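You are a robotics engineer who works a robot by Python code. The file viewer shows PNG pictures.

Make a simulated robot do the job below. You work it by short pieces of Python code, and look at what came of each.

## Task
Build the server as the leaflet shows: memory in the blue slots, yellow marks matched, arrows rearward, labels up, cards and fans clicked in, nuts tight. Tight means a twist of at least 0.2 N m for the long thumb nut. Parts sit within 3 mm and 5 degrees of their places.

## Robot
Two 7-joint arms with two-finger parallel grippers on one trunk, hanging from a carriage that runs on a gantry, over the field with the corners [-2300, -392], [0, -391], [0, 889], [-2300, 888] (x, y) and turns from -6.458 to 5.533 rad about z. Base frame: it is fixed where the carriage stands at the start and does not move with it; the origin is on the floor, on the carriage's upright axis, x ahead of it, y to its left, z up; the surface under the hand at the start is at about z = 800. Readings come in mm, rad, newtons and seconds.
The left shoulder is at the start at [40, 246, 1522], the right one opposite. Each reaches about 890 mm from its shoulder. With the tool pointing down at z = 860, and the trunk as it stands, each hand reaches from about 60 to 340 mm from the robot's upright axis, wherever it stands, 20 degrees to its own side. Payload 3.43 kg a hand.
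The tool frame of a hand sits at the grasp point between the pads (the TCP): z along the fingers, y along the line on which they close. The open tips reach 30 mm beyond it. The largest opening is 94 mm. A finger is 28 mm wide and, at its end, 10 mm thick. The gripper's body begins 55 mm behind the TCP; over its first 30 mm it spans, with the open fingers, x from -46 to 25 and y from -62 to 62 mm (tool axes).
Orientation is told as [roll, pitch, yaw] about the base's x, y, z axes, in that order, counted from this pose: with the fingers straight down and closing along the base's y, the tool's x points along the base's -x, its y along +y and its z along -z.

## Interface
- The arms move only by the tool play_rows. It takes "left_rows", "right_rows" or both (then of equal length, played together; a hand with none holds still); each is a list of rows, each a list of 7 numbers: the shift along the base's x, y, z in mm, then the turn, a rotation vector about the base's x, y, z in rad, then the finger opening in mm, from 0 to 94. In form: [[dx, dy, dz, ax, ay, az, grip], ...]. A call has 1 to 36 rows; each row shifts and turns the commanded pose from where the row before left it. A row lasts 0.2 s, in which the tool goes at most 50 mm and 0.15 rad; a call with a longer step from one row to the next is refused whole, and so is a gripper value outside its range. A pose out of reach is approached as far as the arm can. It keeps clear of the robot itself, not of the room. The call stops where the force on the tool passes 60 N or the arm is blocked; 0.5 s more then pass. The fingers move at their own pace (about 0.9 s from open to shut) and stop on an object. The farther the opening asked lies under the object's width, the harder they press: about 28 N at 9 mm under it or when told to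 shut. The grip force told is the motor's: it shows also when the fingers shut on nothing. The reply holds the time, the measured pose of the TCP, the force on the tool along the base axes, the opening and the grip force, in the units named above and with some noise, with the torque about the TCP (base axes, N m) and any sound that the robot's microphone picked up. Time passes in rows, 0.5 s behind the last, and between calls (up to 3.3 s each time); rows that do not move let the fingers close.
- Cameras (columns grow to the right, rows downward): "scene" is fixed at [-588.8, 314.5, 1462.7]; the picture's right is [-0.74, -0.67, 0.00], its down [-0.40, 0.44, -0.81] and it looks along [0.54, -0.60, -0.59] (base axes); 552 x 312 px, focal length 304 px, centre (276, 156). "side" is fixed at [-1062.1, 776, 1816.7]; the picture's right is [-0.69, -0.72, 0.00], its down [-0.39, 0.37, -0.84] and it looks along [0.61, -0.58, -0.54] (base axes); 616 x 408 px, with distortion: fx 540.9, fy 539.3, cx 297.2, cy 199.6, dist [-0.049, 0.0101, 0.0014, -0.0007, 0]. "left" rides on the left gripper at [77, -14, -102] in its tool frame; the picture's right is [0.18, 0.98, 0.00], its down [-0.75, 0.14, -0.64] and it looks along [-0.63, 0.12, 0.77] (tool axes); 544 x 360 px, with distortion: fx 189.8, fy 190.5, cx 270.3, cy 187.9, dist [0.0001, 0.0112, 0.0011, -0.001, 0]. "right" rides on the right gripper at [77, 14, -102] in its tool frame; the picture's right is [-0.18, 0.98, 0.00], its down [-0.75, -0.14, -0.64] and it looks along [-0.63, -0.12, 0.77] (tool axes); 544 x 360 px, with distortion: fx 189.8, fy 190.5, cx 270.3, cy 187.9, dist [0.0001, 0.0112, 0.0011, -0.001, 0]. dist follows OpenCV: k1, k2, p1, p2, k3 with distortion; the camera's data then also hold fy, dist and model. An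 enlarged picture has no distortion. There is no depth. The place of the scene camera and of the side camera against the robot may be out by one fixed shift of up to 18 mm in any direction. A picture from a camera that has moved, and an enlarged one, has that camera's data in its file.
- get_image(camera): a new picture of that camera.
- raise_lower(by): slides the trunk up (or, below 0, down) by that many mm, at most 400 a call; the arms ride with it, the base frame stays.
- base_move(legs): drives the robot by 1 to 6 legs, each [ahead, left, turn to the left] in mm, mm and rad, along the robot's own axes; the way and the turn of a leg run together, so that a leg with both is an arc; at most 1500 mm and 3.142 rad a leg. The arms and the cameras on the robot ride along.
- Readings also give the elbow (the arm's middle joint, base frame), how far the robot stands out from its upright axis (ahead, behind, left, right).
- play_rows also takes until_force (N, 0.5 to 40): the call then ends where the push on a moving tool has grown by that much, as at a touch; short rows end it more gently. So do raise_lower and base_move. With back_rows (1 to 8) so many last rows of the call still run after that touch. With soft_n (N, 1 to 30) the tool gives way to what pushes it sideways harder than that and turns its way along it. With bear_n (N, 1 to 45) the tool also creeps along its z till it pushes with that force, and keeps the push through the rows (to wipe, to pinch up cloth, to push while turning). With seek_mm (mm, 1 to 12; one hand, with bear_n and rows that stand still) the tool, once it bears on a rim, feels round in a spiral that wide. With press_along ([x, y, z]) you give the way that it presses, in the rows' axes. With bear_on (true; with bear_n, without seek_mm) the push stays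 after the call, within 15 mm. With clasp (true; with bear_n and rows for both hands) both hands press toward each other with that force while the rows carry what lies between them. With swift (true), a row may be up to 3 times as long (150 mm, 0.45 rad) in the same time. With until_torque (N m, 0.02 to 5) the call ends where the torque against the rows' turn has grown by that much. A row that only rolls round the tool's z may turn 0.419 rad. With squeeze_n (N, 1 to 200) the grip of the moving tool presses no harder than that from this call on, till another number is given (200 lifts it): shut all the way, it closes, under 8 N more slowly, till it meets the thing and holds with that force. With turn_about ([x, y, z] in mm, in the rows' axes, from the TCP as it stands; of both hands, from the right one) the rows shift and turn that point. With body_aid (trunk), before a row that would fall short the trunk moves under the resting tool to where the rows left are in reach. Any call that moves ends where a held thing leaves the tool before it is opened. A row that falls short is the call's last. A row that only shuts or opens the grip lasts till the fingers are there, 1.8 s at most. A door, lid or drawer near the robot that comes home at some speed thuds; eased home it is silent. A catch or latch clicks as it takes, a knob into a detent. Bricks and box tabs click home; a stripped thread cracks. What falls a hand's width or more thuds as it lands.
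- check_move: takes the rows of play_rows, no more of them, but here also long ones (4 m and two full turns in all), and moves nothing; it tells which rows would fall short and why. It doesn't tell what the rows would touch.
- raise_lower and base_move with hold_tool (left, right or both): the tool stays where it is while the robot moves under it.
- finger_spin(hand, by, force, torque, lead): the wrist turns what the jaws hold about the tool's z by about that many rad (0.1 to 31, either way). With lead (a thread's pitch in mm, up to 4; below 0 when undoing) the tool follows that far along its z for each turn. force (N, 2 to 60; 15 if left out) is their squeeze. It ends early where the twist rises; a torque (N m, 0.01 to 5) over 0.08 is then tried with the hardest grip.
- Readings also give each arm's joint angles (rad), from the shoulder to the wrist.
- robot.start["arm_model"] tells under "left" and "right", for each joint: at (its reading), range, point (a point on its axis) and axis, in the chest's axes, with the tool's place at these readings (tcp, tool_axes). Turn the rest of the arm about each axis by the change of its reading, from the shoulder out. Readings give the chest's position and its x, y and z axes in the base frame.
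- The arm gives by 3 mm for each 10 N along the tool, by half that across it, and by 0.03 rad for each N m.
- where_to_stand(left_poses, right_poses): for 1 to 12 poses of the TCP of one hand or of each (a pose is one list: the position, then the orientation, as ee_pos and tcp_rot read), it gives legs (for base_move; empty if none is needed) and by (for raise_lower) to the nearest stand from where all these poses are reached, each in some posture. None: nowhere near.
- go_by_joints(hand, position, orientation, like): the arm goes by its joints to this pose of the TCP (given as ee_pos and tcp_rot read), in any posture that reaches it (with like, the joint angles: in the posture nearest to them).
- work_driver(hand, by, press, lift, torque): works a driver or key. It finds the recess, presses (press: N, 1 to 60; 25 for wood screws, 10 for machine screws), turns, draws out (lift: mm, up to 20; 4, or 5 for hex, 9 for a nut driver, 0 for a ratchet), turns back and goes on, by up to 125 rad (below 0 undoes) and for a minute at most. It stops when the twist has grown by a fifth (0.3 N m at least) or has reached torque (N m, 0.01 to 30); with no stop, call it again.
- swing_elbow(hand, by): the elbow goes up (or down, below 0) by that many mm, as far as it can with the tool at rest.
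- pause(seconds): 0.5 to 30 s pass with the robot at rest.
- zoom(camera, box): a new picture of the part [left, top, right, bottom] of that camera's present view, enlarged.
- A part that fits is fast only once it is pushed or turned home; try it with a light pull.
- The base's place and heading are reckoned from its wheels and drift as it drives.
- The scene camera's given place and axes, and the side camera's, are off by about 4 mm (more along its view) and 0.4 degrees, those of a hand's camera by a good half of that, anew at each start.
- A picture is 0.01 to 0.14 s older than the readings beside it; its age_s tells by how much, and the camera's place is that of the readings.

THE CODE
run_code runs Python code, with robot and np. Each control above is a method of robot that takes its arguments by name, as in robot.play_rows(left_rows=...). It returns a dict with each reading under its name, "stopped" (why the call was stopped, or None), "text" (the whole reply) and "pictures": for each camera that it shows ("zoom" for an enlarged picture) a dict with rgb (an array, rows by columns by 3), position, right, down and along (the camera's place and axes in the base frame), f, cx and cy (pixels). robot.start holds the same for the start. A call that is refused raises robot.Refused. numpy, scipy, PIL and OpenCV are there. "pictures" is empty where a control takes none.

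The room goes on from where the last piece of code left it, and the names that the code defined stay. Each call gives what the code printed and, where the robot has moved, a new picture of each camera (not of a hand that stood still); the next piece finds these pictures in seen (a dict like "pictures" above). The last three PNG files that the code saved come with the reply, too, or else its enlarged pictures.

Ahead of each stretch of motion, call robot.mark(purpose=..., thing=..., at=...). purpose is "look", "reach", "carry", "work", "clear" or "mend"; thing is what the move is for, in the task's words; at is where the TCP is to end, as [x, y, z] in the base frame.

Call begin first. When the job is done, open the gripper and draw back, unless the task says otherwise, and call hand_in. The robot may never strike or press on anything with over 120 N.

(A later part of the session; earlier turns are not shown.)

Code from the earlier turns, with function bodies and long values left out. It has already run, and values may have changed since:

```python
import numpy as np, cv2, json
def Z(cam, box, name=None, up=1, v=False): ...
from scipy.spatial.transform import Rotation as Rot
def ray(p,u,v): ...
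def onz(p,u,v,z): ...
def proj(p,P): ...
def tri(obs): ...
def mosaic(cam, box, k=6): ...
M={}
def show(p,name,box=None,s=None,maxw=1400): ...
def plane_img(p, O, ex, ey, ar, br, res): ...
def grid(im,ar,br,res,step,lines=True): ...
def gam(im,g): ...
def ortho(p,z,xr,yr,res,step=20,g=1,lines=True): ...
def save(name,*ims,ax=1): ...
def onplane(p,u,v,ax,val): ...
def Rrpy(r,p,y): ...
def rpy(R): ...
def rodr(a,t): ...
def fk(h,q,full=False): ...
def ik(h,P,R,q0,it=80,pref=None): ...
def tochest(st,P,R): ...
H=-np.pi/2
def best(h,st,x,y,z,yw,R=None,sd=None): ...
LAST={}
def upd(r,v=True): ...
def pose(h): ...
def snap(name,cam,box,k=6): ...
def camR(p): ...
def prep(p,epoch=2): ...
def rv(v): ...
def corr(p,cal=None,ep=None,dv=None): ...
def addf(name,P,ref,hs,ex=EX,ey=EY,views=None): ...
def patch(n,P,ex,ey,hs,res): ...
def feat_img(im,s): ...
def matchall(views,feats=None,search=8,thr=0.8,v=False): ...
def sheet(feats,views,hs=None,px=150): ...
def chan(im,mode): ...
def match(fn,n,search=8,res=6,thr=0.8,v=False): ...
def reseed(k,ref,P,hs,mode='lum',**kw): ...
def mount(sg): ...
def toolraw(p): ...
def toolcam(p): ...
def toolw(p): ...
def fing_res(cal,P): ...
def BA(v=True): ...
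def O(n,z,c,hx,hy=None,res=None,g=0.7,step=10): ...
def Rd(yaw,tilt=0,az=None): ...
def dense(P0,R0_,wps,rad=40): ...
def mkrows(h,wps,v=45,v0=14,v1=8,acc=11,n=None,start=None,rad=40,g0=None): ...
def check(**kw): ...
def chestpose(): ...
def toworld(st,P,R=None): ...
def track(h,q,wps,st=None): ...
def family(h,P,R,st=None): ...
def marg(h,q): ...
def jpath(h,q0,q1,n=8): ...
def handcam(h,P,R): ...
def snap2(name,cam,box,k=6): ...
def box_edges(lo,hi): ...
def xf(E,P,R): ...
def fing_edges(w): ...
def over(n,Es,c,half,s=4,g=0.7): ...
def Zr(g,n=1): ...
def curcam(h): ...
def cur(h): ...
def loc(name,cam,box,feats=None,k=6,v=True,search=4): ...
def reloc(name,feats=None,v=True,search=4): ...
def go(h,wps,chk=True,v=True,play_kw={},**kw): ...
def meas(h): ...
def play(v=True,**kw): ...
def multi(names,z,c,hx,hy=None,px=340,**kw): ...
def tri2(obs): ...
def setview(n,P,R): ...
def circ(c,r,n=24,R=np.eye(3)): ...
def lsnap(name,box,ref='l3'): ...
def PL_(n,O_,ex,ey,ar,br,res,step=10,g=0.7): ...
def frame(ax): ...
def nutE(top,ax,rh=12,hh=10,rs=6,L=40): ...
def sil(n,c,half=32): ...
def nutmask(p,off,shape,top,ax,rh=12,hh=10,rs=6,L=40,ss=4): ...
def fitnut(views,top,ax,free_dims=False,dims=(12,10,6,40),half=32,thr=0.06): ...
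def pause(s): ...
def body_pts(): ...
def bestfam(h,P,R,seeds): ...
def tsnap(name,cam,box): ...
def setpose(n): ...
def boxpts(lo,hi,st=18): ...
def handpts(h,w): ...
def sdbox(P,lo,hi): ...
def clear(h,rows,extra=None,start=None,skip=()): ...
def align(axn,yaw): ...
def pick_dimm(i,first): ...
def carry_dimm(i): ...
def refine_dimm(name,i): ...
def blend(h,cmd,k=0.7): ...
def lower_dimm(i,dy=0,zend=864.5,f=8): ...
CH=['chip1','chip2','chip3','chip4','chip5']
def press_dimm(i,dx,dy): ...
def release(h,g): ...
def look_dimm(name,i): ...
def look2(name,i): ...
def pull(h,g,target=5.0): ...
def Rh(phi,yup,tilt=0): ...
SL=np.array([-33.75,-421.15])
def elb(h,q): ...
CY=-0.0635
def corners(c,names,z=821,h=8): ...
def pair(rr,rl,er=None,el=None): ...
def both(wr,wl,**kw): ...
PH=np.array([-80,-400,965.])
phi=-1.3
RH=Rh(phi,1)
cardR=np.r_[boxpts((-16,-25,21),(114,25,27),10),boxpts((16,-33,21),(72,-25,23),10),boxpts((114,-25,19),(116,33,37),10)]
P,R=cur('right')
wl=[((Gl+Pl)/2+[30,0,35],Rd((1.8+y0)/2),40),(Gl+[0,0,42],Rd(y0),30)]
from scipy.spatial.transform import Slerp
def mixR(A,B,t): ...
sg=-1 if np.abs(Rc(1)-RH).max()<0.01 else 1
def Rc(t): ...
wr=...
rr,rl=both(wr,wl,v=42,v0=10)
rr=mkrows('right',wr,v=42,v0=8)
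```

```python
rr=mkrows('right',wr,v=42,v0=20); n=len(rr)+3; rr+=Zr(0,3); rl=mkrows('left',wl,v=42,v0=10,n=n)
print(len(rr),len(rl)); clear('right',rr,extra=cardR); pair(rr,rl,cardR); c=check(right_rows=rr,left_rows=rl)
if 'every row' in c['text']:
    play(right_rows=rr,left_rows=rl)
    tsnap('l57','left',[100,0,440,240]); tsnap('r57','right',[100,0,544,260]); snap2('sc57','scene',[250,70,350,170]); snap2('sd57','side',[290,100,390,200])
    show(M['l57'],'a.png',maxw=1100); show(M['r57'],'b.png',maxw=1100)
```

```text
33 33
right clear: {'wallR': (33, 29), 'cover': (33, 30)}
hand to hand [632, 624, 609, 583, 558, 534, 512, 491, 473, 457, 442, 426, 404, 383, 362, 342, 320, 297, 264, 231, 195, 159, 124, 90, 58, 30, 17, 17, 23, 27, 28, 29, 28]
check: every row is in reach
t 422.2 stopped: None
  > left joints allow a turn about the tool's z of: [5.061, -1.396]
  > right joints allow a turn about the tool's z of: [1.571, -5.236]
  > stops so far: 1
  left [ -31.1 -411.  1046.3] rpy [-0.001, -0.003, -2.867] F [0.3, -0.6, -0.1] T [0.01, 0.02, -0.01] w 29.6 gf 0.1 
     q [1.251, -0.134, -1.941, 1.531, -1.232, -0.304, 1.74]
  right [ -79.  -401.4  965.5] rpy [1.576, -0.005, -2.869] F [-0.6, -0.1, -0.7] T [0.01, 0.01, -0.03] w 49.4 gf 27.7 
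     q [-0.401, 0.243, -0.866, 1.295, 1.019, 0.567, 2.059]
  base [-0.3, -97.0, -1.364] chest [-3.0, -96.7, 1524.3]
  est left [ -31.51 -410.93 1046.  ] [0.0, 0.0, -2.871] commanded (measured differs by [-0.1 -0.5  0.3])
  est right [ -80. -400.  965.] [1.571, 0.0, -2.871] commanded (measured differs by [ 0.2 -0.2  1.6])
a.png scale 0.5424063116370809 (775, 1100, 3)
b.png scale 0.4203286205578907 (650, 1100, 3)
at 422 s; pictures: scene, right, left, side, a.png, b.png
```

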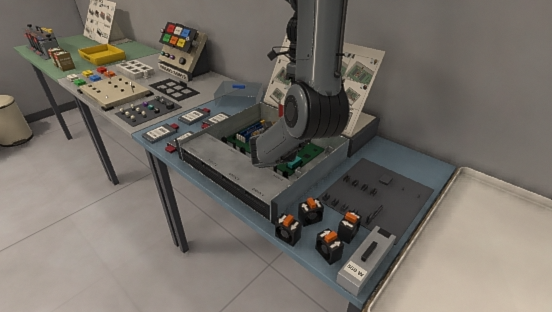

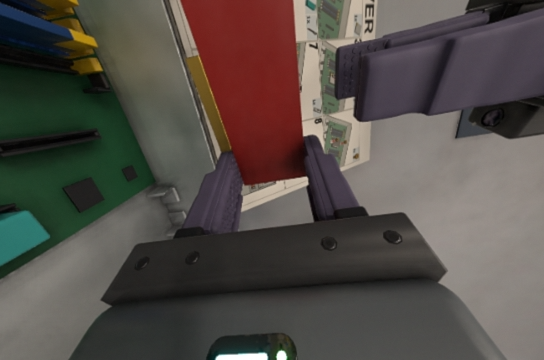

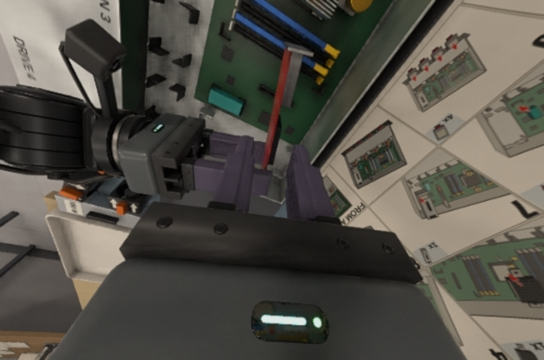

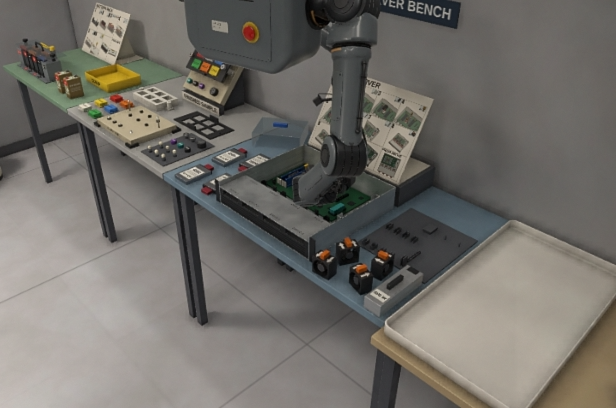

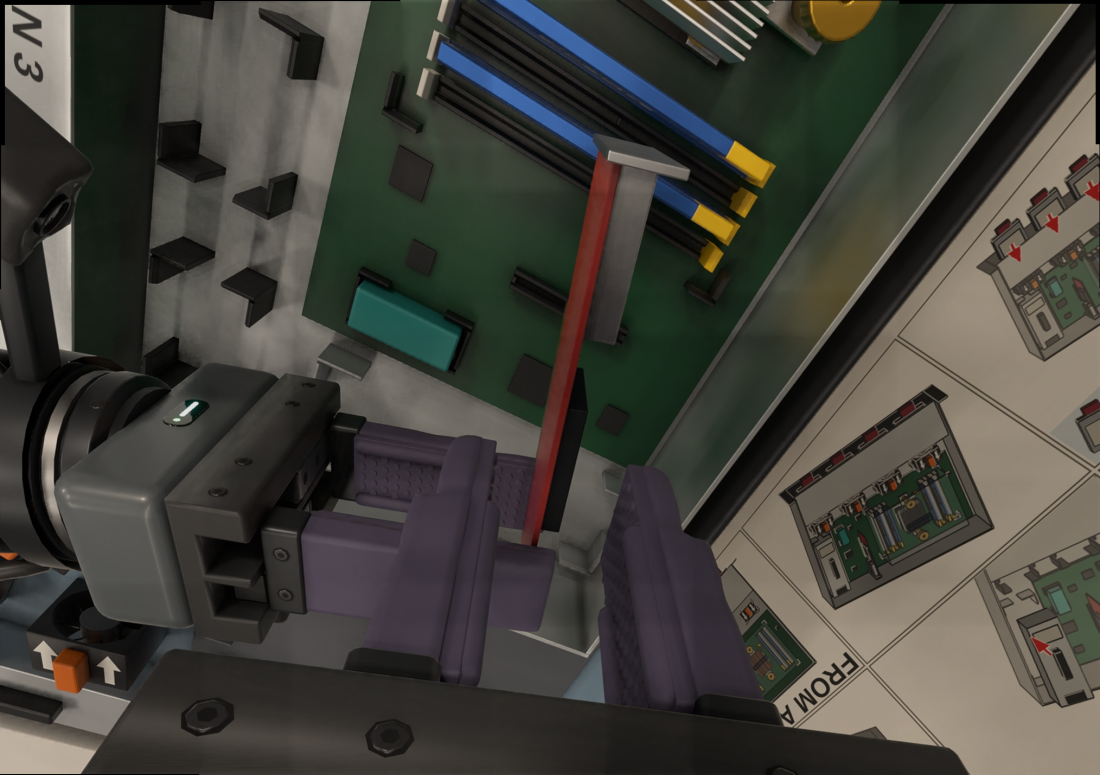

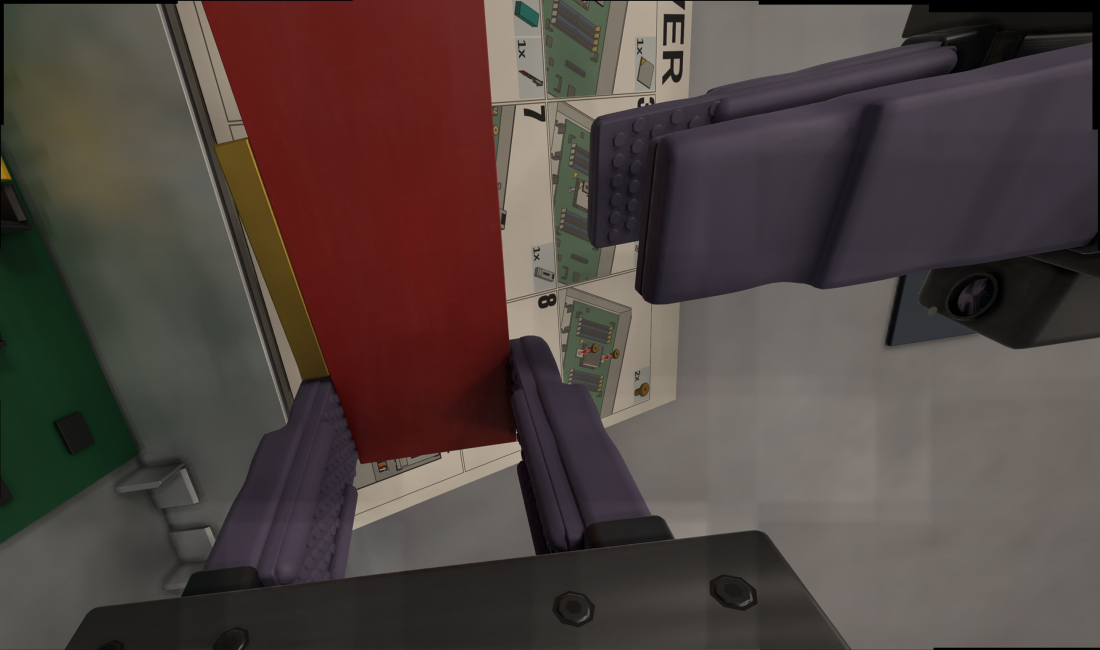

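```python
Pr,Rr=cur('right'); Pl,Rl=cur('left')
save('a.png',PL_('l57T',[0,0,56],[0,1,0],[1,0,0],(-15,25),(-35,80),8,5,0.5),PL_('l57T',[0,0,62],[0,1,0],[1,0,0],(-15,25),(-35,80),8,5,0.5),PL_('l57T',[0,0,48],[0,1,0],[1,0,0],(-15,25),(-35,80),8,5,0.5))
cE=box_edges((-16.3,-25,21),(113.7,25,23))+box_edges((15.8,-33,21.2),(71.8,-25,22.8))
Wc=xf(cE,Pr,Rr)
save('b.png',over('l57',[Wc],Pr+Rr@[55,15,22],70,None,0.5),over('r57',[Wc,xf(fing_edges(29.6),Pl,Rl)],Pr+Rr@[40,25,22],55,None))
```

```text
at 422 s; pictures: a.png, b.png
```

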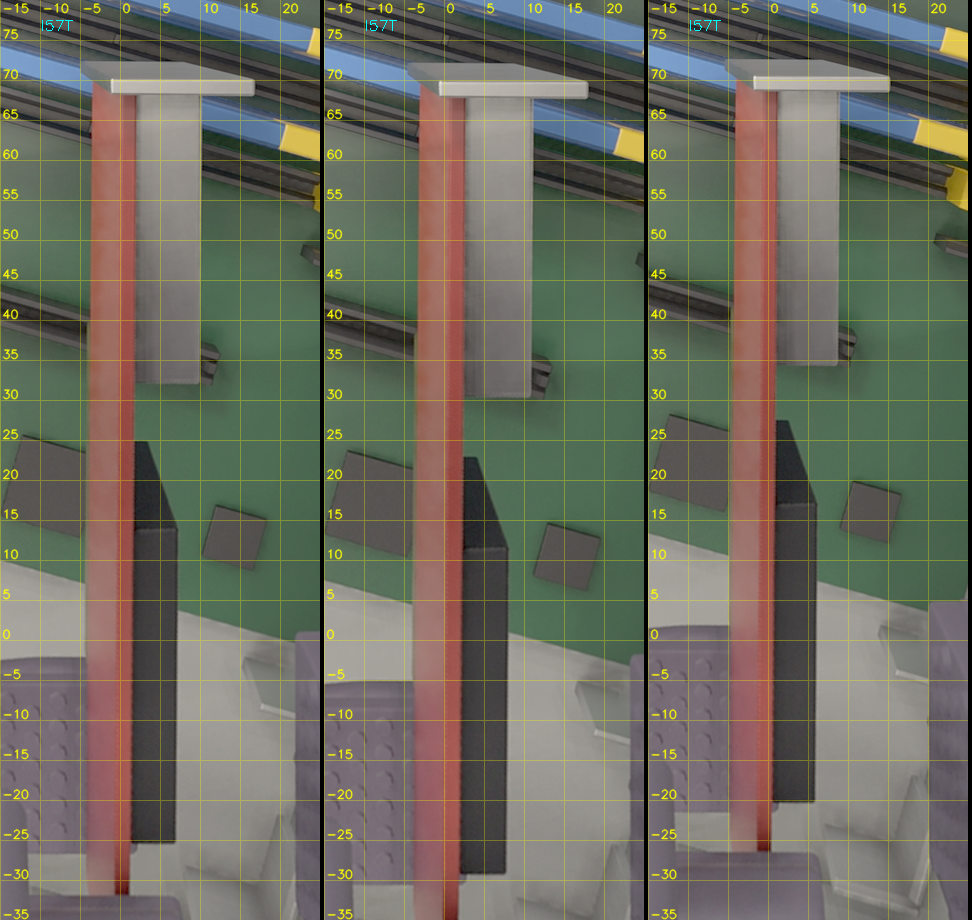

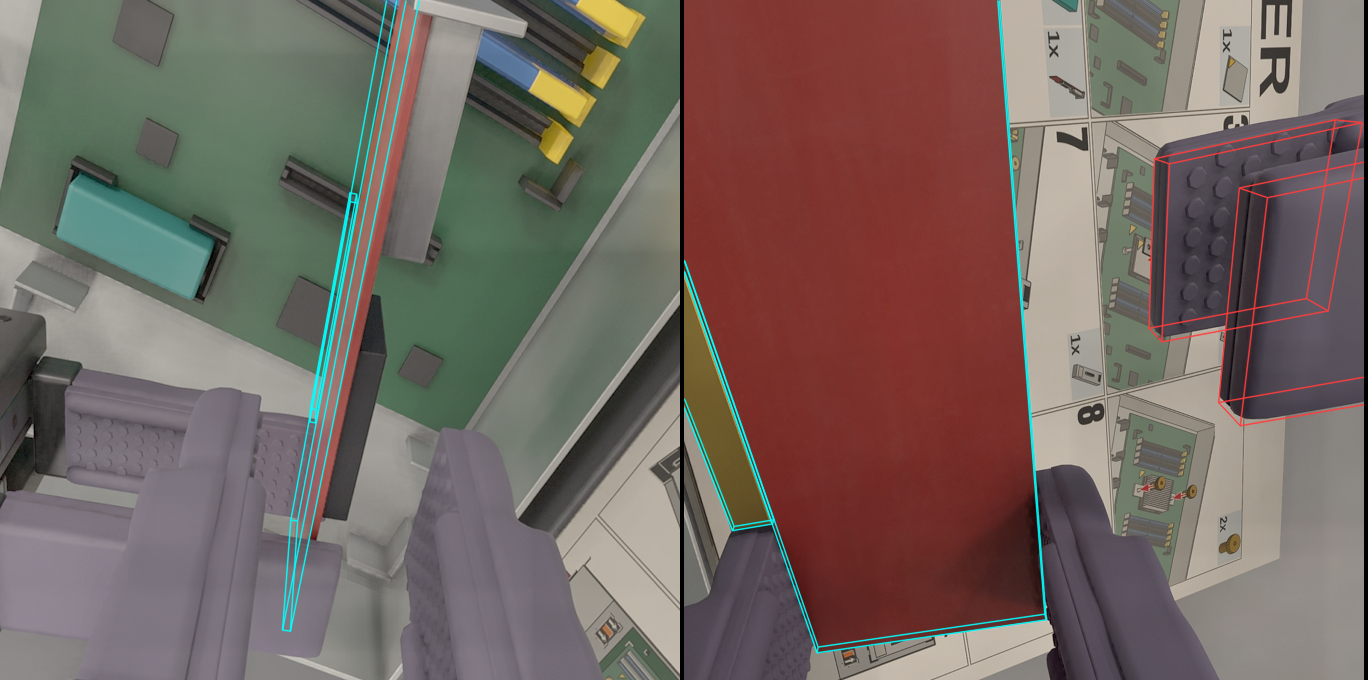

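```python
Gl2=Pl+Rl@[-1.2,3.4,48.5]; Rl2=Rl@rv([0.008,0,0.006])
robot.mark(purpose='reach',thing='card (hand-over)',at=Gl2.tolist())
w=[(Pl+Rl@[-1.2,3.4,18],Rl2,24),(Gl2,Rl2,20)]
rows=mkrows('left',w,v=14,v0=10,v1=5,rad=8); check(left_rows=rows)
play(left_rows=rows)
tsnap('l58','left',[170,0,400,220])
save('a.png',PL_('l58T',[0,0,7.5],[0,1,0],[1,0,0],(-22,22),(-35,80),8,5,0.5),PL_('l58T',[0,0,10.5],[0,1,0],[1,0,0],(-22,22),(-35,80),8,5,0.5))
```

```text
check: every row is in reach
t 423.5 stopped: None
  > left joints allow a turn about the tool's z of: [4.887, -1.571]
  > stops so far: 1
  left [ -31.9 -415.4  996.4] rpy [-0.008, -0.001, -2.875] F [-0.7, -0.6, 0.5] T [-0.01, 0.02, 0.0] w 19.8 gf 0.0 
     q [1.169, -0.161, -2.005, 1.384, -1.136, -0.318, 1.618]
  est left [ -31.76 -414.52  997.5 ] [-0.008, -0.0, -2.877] commanded (measured differs by [-0.1 -0.2 -0.9])
at 423 s; pictures: scene, left, side, a.png
```

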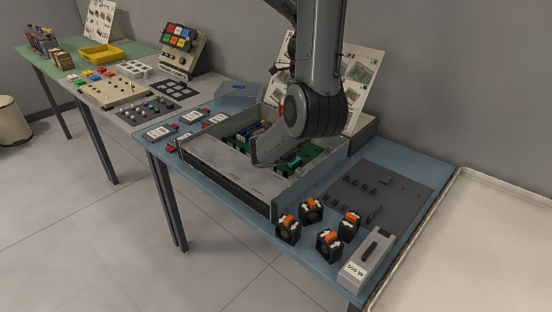

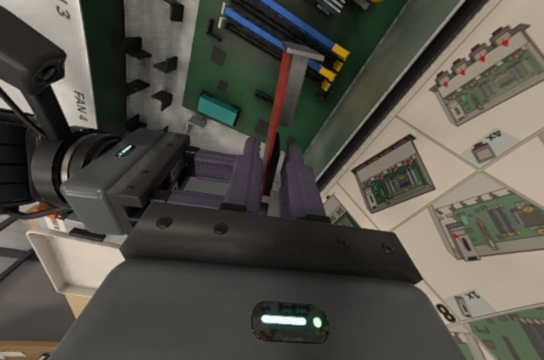

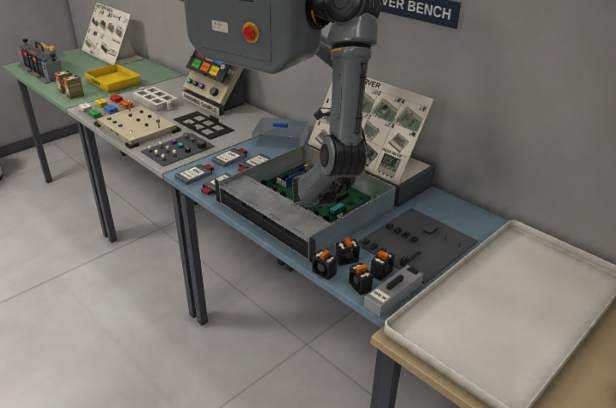

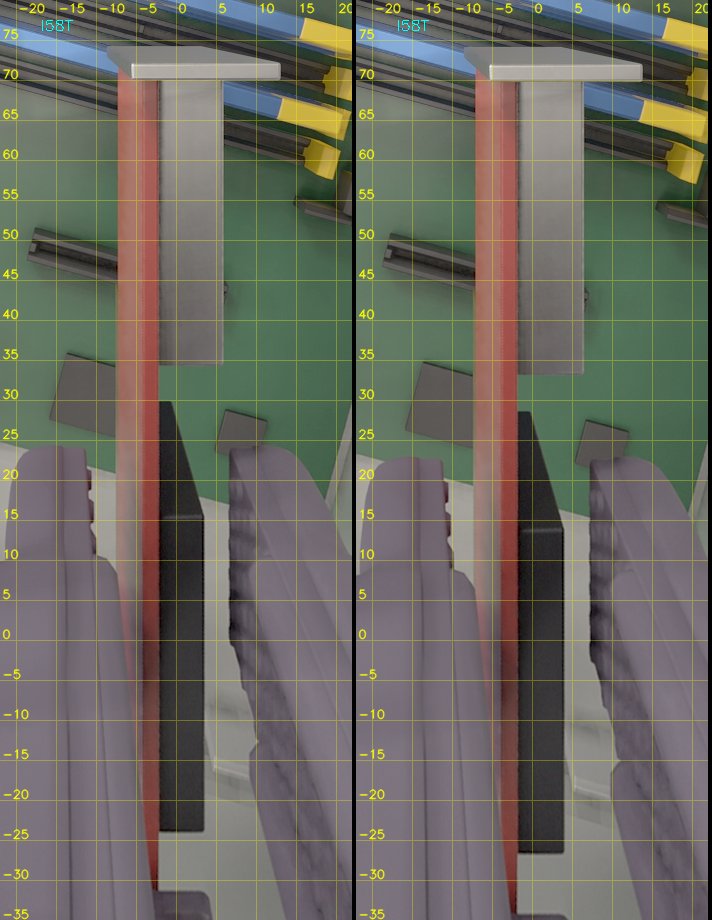

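```python
robot.mark(purpose='carry',thing='card (hand-over)',at=Gl2.tolist())
play(left_rows=Zr(0)); print(LAST['right_wrist_force'],LAST['right_wrist_torque'])
snap2('sc58','scene',[265,190,410,305]); snap2('sd58','side',[300,230,430,325])
save('a.png',multi(['sc58','sd58'],845,(-452,-170),70,115,px=560))
show(M['sc58'],'b.png',maxw=1100); show(M['sd58'],'c.png',maxw=1100)
```

```text
t 424.2 stopped: None
  > left joints allow a turn about the tool's z of: [4.887, -1.571]
  > stops so far: 1
  left [ -31.8 -415.3  996.3] rpy [-0.008, -0.001, -2.875] F [-0.5, 0.1, 0.6] T [-0.04, -0.03, 0.02] w 7.2 gf 28.2 
     q [1.168, -0.161, -2.005, 1.384, -1.136, -0.318, 1.618]
  est left [ -31.76 -414.52  997.5 ] [-0.008, -0.0, -2.877] commanded (measured differs by [ 0.1  0.  -0.1])
[0.3, 0.1, -1.6] [0.01, 0.04, 0.02]
b.png scale 1 (691, 871, 3)
c.png scale 1 (575, 779, 3)
at 424 s; pictures: scene, left, side, a.png, b.png, c.png
```

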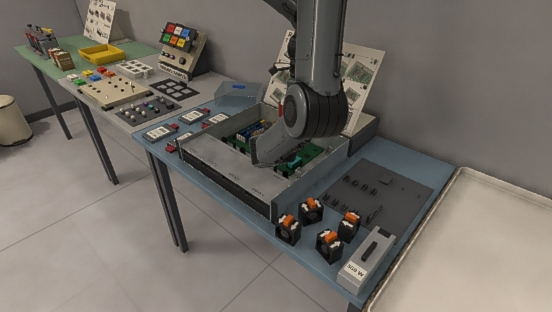

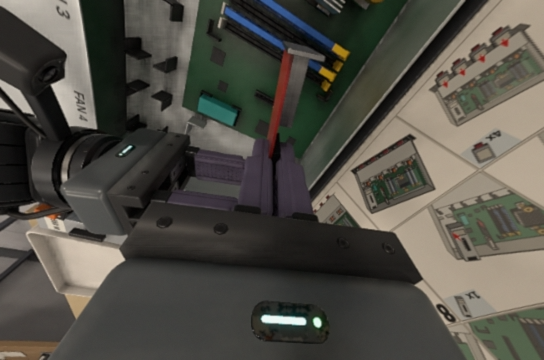

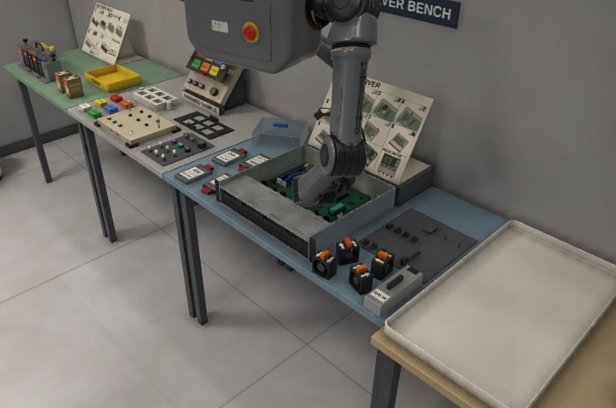

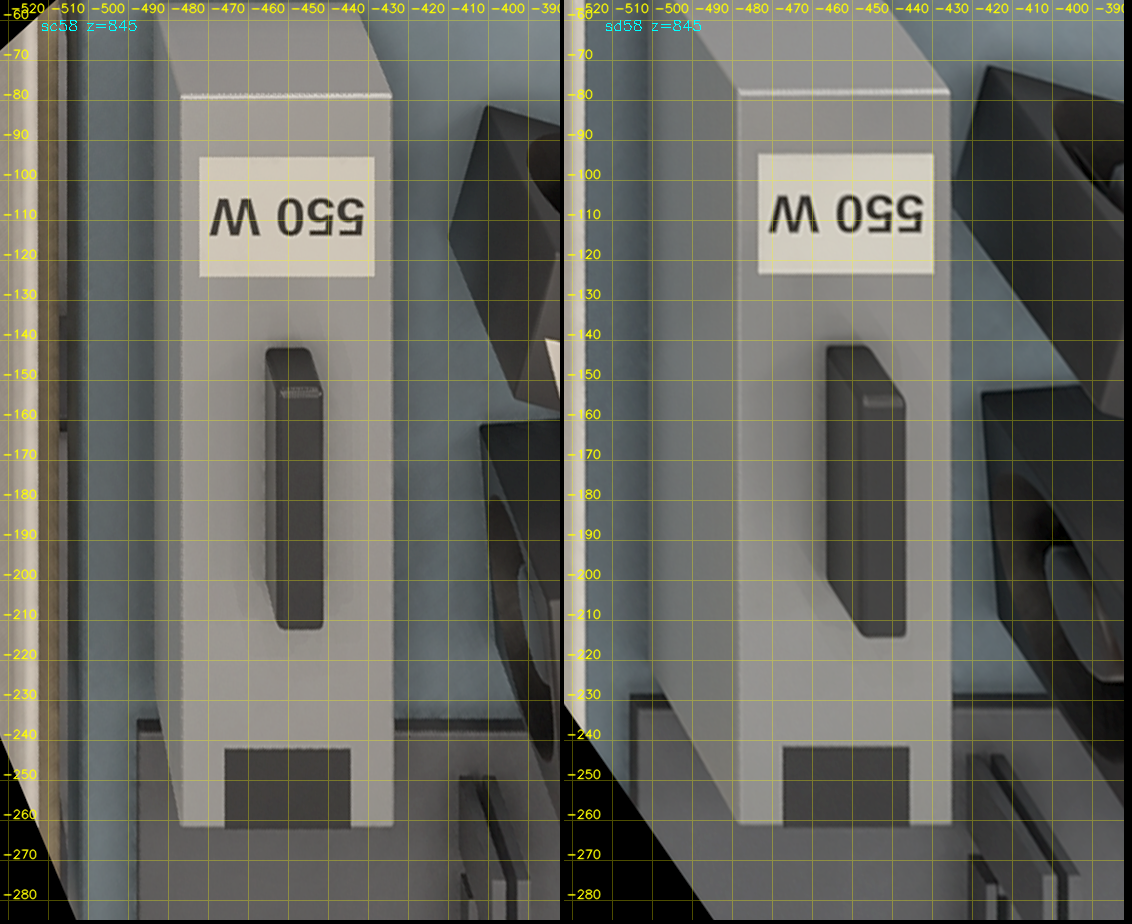

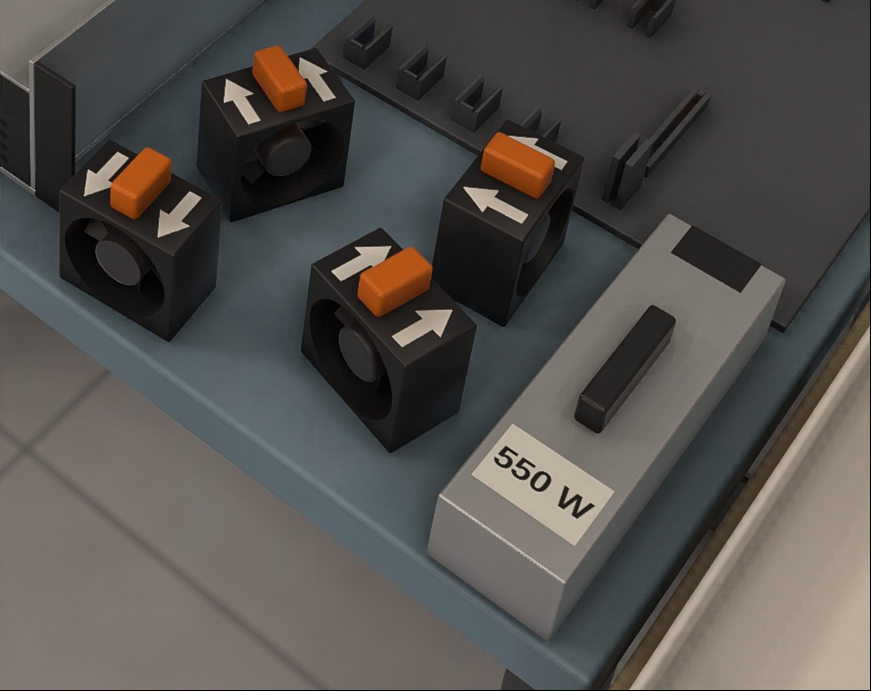

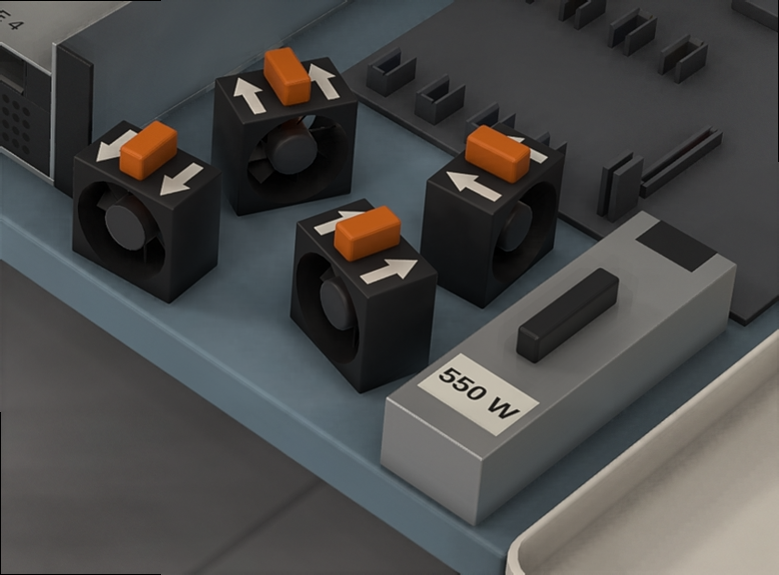

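```python
robot.mark(purpose='clear',thing='card (hand-over)',at=(PH-RH[:,2]*90).tolist())
play(right_rows=Zr(70))
tsnap('l59','left',[170,0,400,220]); tsnap('r59','right',[100,0,544,260])
save('a.png',PL_('l59T',[0,0,7.5],[0,1,0],[1,0,0],(-22,22),(-35,80),8,5,0.5),PL_('r59T',[0,0,21],[0,1,0],[1,0,0],(-50,45),(-25,100),7,5))
Pr,Rr=cur('right'); Pl,Rl=cur('left')
PS=np.array([-450,-173.5,873.5])
wr=[(Pr-Rr[:,2]*70+[0,0,5],Rr,70),((-230,-300,1000),mixR(Rr,Rd(H),0.5),40),((PS[0],PS[1],965),Rd(H),34),((PS[0],PS[1],905),Rd(H),34)]
print(track('right',LAST['right_joint angles'],wr)[:2])
rr=mkrows('right',wr); print(len(rr)); clear('right',rr); check(right_rows=rr)
```

```text
t 425.2 stopped: None
  > right joints allow a turn about the tool's z of: [1.571, -5.236]
  > stops so far: 1
  right [ -79.  -401.7  965.7] rpy [1.576, -0.005, -2.869] F [0.7, 0.5, -0.5] T [-0.01, 0.04, -0.01] w 70.3 gf 0.0 
     q [-0.401, 0.244, -0.866, 1.297, 1.019, 0.565, 2.059]
  est right [ -80. -400.  965.] [1.571, 0.0, -2.871] commanded (measured differs by [-0.   0.1 -0. ])
(array([-0.63,  1.36, -1.03,  1.82,  0.11, -0.41,  1.63]), array([0.45, 0.65, 1.5 , 0.41, 0.37, 1.36, 0.92]))
21
right clear: {'wallR': (32, 2), 'cover': (34, 1), 'fans': (13, 20), 'psu': (15, 21)}
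check: every row is in reach
at 425 s; pictures: scene, right, side, a.png
```

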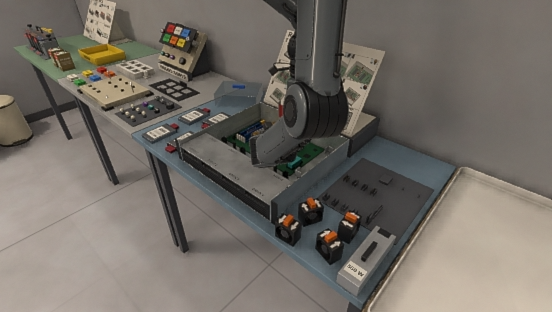

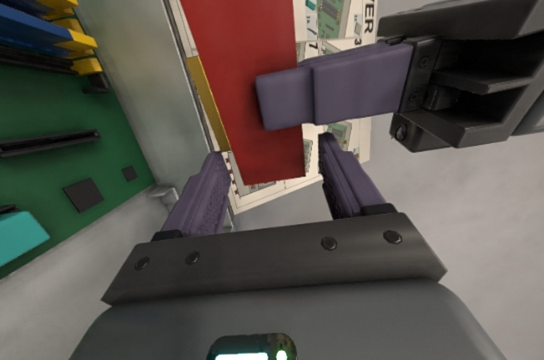

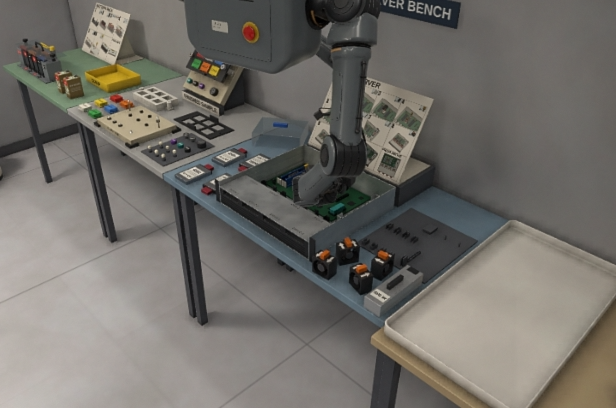

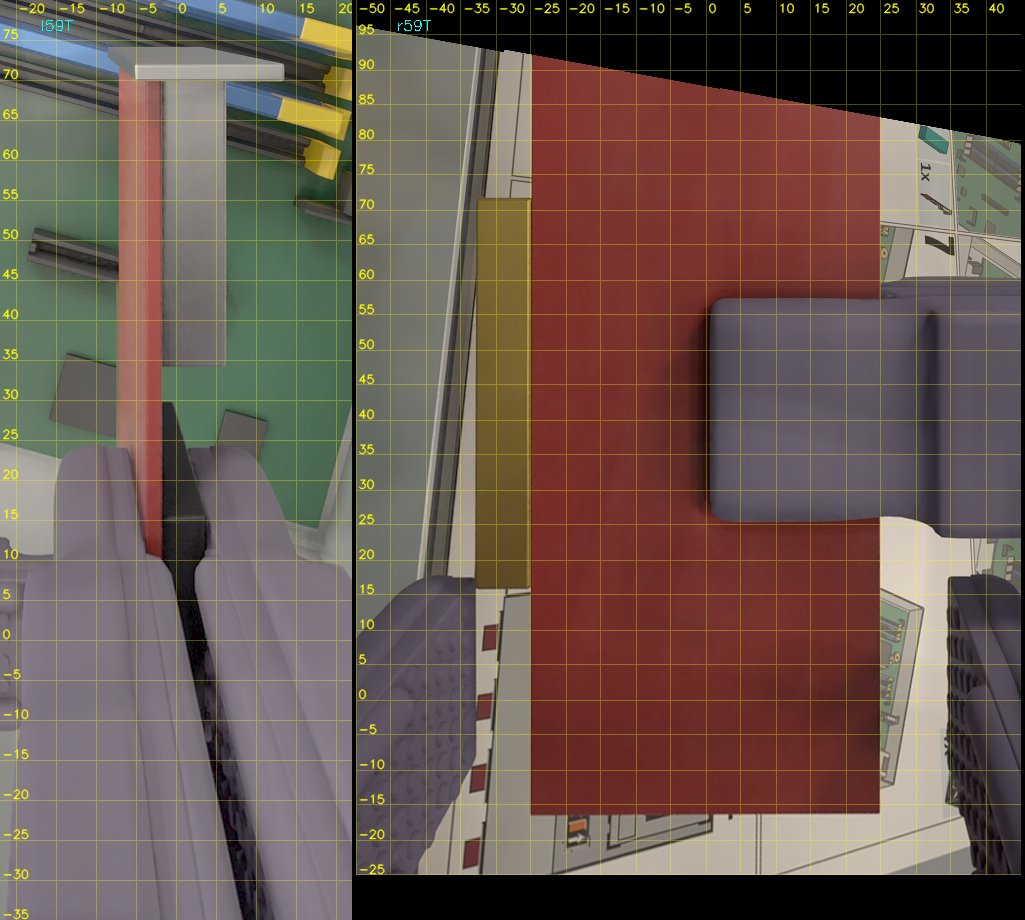

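```python
CT=np.array([-0.1,-3.2,64.5]); LS=np.r_[SL,0]-Rd(np.pi/2)@CT*[1,1,0]; print(LS)
cardL=np.r_[boxpts((-60,-4,6.5),(70,4,56.5),10),boxpts((-28,-4,56),(28,-2,64.5),10),boxpts((70,-6,-1.5),(72,12,56.5),10)]
wl=[((LS[0],LS[1],945),Rd(np.pi/2)),((LS[0],LS[1],891),Rd(np.pi/2))]
rl=Zr(0,4)+mkrows('left',wl,v=40,v0=14,v1=6); rr=mkrows('right',wr,n=len(rl),v0=14); rl+=Zr(0,len(rr)-len(rl)); print(len(rl),len(rr))
clear('left',rl,extra=cardL); pair(rr,rl,None,cardL); c=check(right_rows=rr,left_rows=rl)
print(track('left',LAST['left_joint angles'],wl)[:2])
```

```text
[ -36.95 -421.25    0.  ]
24 24
left clear: {'table': (24, 24), 'stand': (37, 24), 'wallB': (24, 24), 'leaflet': (35, 24)}
hand to hand [4, 20, 41, 46, 66, 73, 78, 84, 91, 102, 115, 134, 162, 193, 224, 253, 272, 290, 309, 330, 342, 344, 344, 344]
check: every row is in reach
(array([ 1.15, -0.46, -2.6 ,  1.05, -0.67,  0.03, -0.05]), array([ 1.65, -0.06, -0.04,  1.02,  0.33,  1.69,  1.38]))
at 425 s; pictures: scene, side
```

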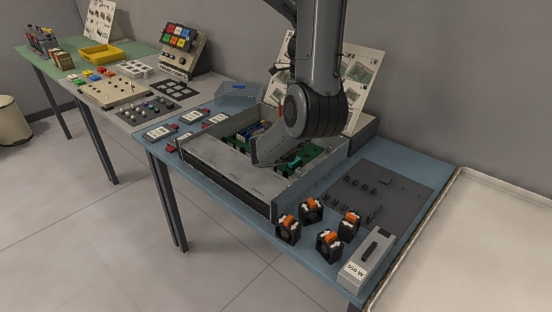

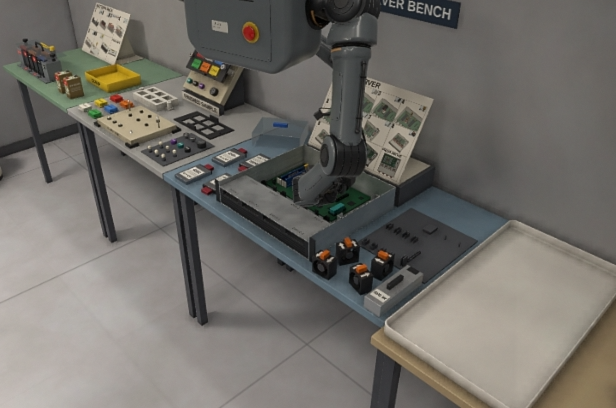

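```python
robot.mark(purpose='carry',thing='card',at=[LS[0],LS[1],877])
play(right_rows=rr,left_rows=rl)
loc('l60','left',[100,0,440,240],feats=CH)
P,R=cur('left'); print('contact tip',P+R@CT)
cEL=box_edges((-60,-3.9,6.5),(70,-1.9,56.5))+box_edges((-28,-4.2,56.5),(28,-2.2,64.5))
sE=box_edges((-38,-452.7,811.7),(-29.4,-389.6,820))
snap2('sc60','scene',[260,110,340,180]); snap2('sd60','side',[300,150,380,220])
save('a.png',over('l60',[xf(cEL,P,R),sE],np.array([-34,-440,830.]),55,None,0.55))
save('b.png',over('sc60',[xf(cEL,P,R),sE],np.array([-34,-421,835.]),75,None,0.55),over('sd60',[xf(cEL,P,R),sE],np.array([-34,-421,835.]),75,None,0.55))
```

```text
t 430.5 stopped: None
  > left joints allow a turn about the tool's z of: [2.793, -5.061]
  > right joints allow a turn about the tool's z of: [1.396, -4.712]
  > stops so far: 1
  left [ -36.  -421.9  891. ] rpy [-0.002, -0.003, 1.575] F [0.0, -0.2, -0.5] T [0.04, -0.01, -0.03] w 7.2 gf 28.5 
     q [0.927, -0.255, -2.073, 0.949, -0.96, -0.328, -0.513]
  right [-449.  -175.1  904.7] rpy [0.008, 0.0, -1.576] F [-0.6, 0.0, 0.0] T [0.01, -0.01, -0.03] w 33.9 gf 0.0 
     q [-0.623, 1.368, -1.038, 1.817, 0.108, -0.4, 1.637]
  base [-0.3, -97.0, -1.364] chest [-2.8, -95.0, 1522.7]
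  est left [ -36.95 -421.25  891.  ] [0.0, 0.0, 1.571] commanded (measured differs by [1.1 0.4 0.5])
  est right [-450.  -173.5  905. ] [0.0, 0.0, -1.571] commanded (measured differs by [ 1.3 -0.4 -1.3])
l60 dv [-1.88  0.43  0.21  0.59  0.87  0.04] [('chip1', 0.07), ('chip2', 0.08)]
l60 tool [ -38.07 -420.62  890.43] rpy mrad [  -1.41   -3.04 1575.06] raw [ -36.09 -421.11  890.16] ee [ -36.  -421.9  891. ]
contact tip [ -34.78 -420.31  825.94]
at 430 s; pictures: scene, right, left, side, a.png, b.png
```

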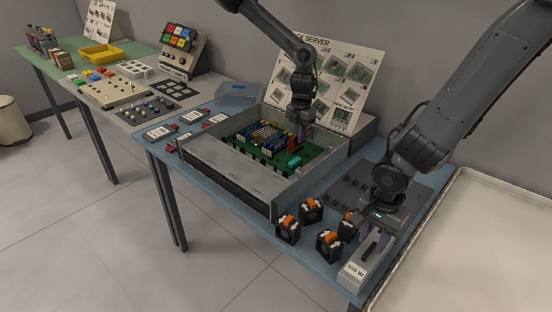

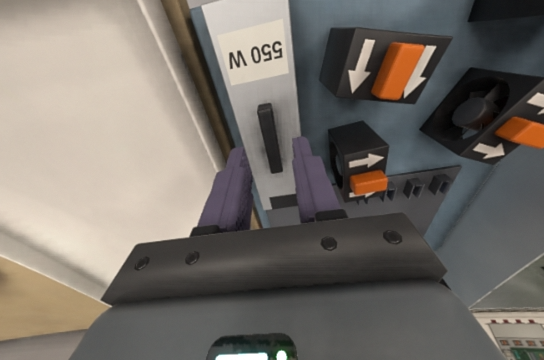

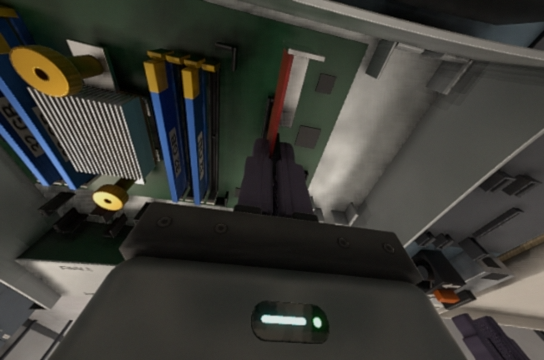

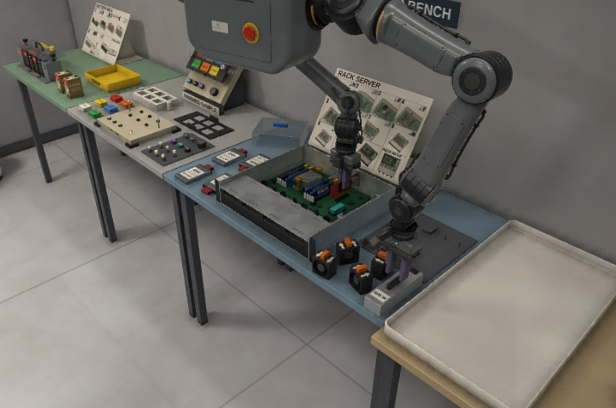

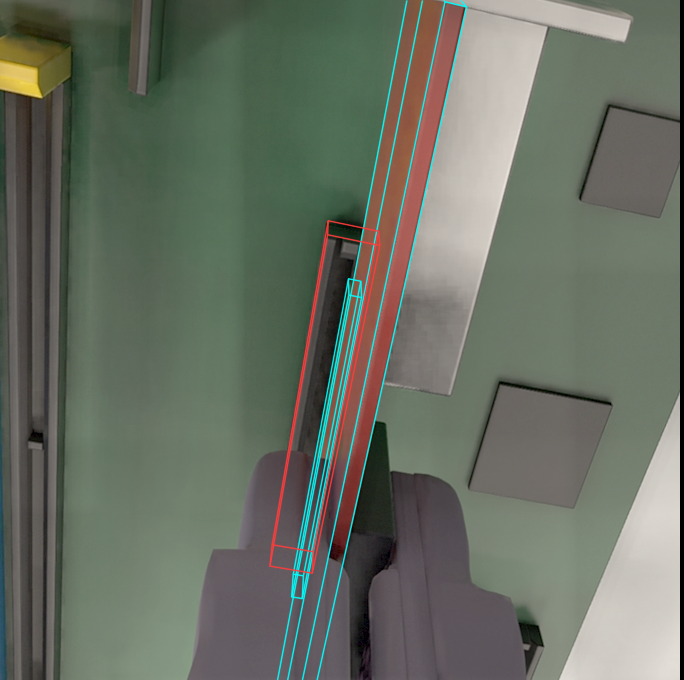

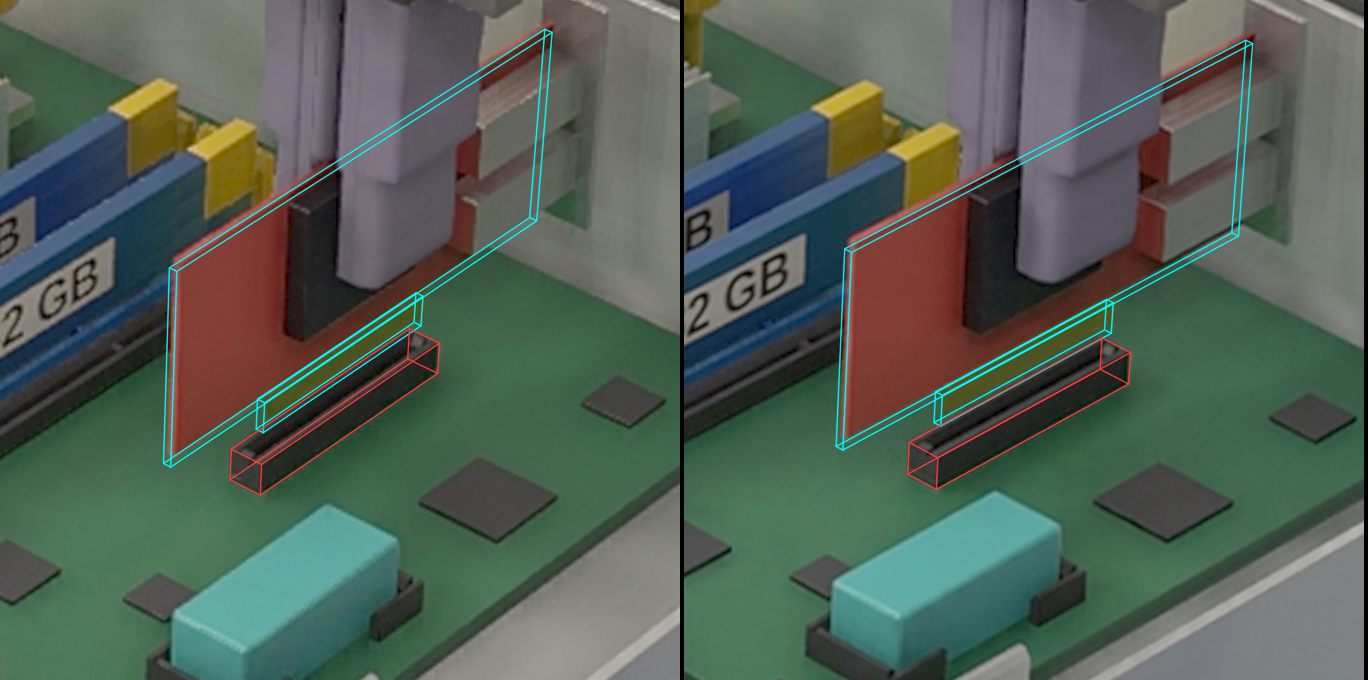

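```python
rows=[[1.0,-0.3,-2.5,0,0,-0.003,0]]+[[0,0,-1.5,0,0,0,0]]*7
play(left_rows=rows,until_force=8)
def lookc(n):
    loc(n,'left',[100,0,440,240],feats=CH); P,R=cur('left'); print('contact tip',P+R@CT)
    snap2('sc'+n,'scene',[260,110,340,180])
    save('a.png',over(n,[xf(cEL,P,R),sE],np.array([-34,-440,830.]),45,None,0.55),over('sc'+n,[xf(cEL,P,R),sE],np.array([-34,-421,825.]),60,None,0.55))
lookc('l61')
```

```text
t 432.5 stopped: None
  > left joints allow a turn about the tool's z of: [2.793, -4.363]
  > stops so far: 1
  left [ -36.6 -421.9  877.7] rpy [0.0, -0.005, 1.566] F [-0.4, 0.8, 0.2] T [0.0, -0.02, -0.01] w 7.2 gf 28.1 
     q [0.871, -0.25, -2.023, 0.881, -0.949, -0.367, -0.613]
  est left [ -37.07 -420.92  877.43] [-0.001, -0.003, 1.572] commanded (measured differs by [-1.   0.4 -0. ])
l61 dv [-1.01  0.38 -0.24  0.86  0.75 -2.04] [('chip1', 0.07), ('chip2', 0.08)]
l61 tool [ -36.33 -420.41  877.21] rpy mrad [  -0.39   -4.58 1567.64] raw [ -35.4  -420.91  877.37] ee [ -36.6 -421.9  877.7]
contact tip [ -33.1  -420.02  812.71]
at 432 s; pictures: scene, left, side, a.png
```

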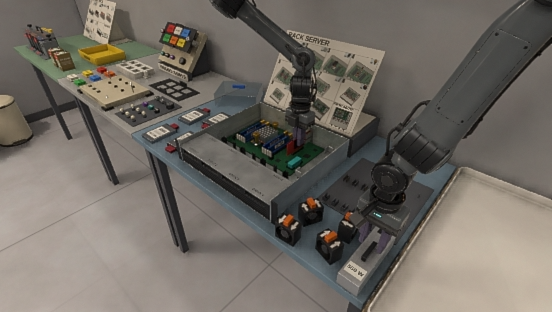

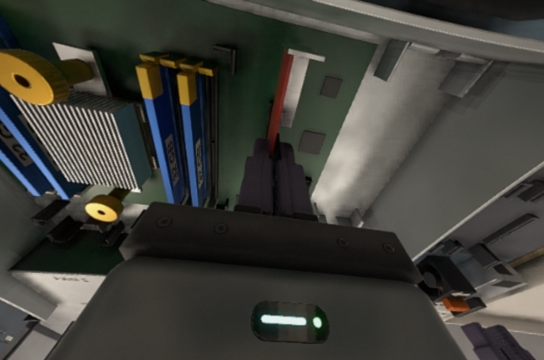

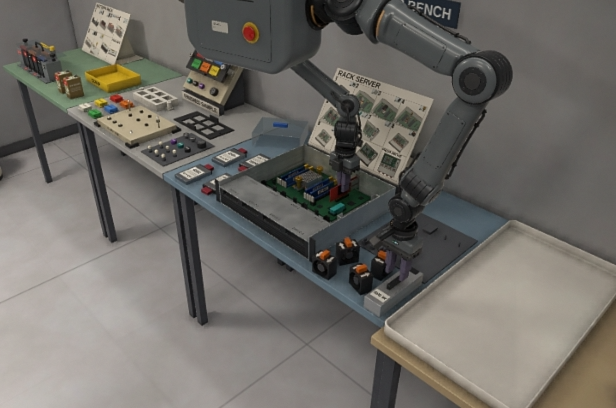

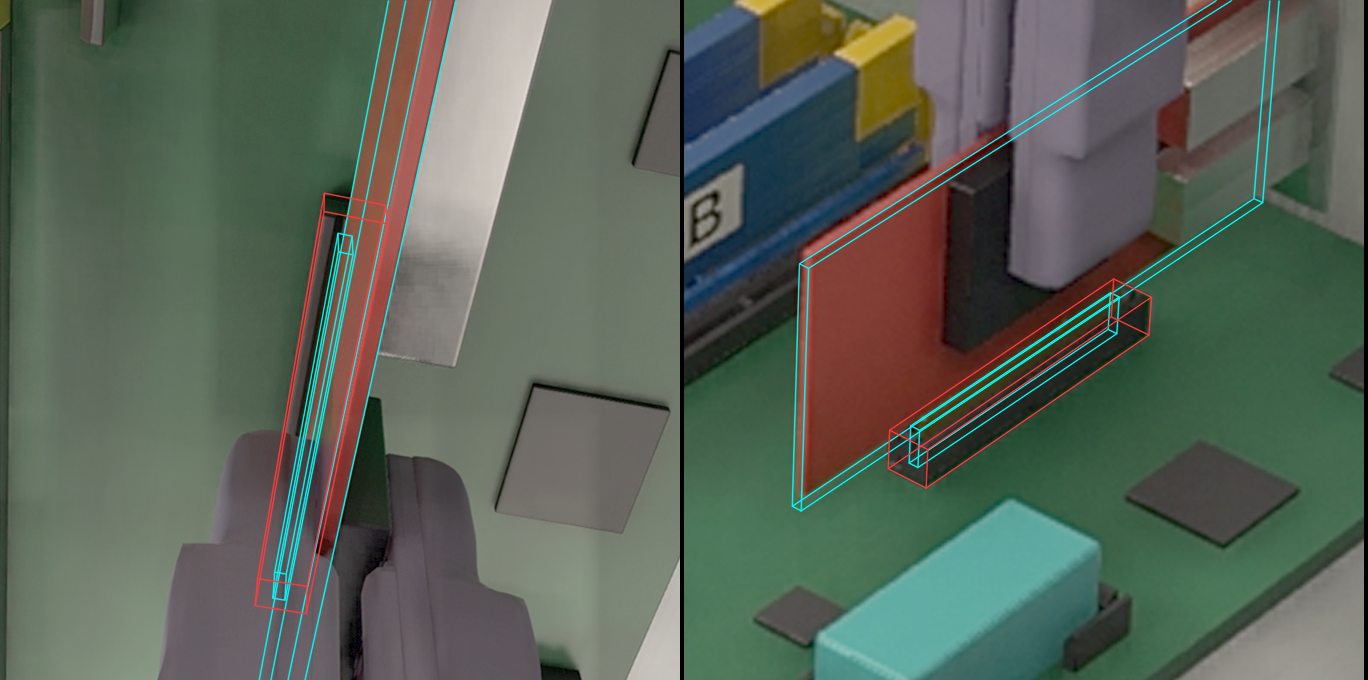

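```python
robot.mark(purpose='work',thing='card',at=[LS[0],LS[1],876])
r=play(left_rows=[[-0.3,-0.3,-1.0,0,0,0,0]]+[[0,0,-1.2,0,0,0,0]]*9,until_force=30)
if 'snap' in r['text'] or 'click' in r['text']: pull('left',0)
lookc('l62')
```

```text
t 434.9 stopped: stopped in row 10 (left hand): the force on the tool changed by as much as was asked; the commanded pose now lies on the row's line, as far along as the tool got
  > left joints allow a turn about the tool's z of: [2.793, -4.363]
  > heard: snap
  > stops so far: 1
  > stopped in row 10 (left hand): the force on the tool changed by as much as was asked; the commanded pose now lies on the row's line, as far along as the tool got
  left [ -35.8 -420.9  876.5] rpy [-0.002, -0.007, 1.564] F [2.1, 1.9, 0.4] T [0.01, 0.02, -0.02] w 7.2 gf 28.0 
     q [0.867, -0.255, -2.023, 0.871, -0.949, -0.365, -0.616]
  est left [ -35.81 -419.98  875.97] [-0.002, -0.006, 1.566] measured
pull: rows rose 2.0, tool rose 3.8, ['left_mean force: [0.95, 0.43, -1.21]', 'heard: pop']
l62 dv [-0.97 -1.02 -0.87 -0.36  1.46 -0.34] [('chip1', 0.07), ('chip2', 0.05)]
l62 tool [ -37.2  -420.77  879.63] rpy mrad [  -4.48   -5.99 1568.05] raw [ -36.11 -419.72  880.51] ee [ -35.8 -421.7  879.6]
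contact tip [ -33.71 -420.29  815.15]
at 436 s; pictures: scene, side, a.png
```

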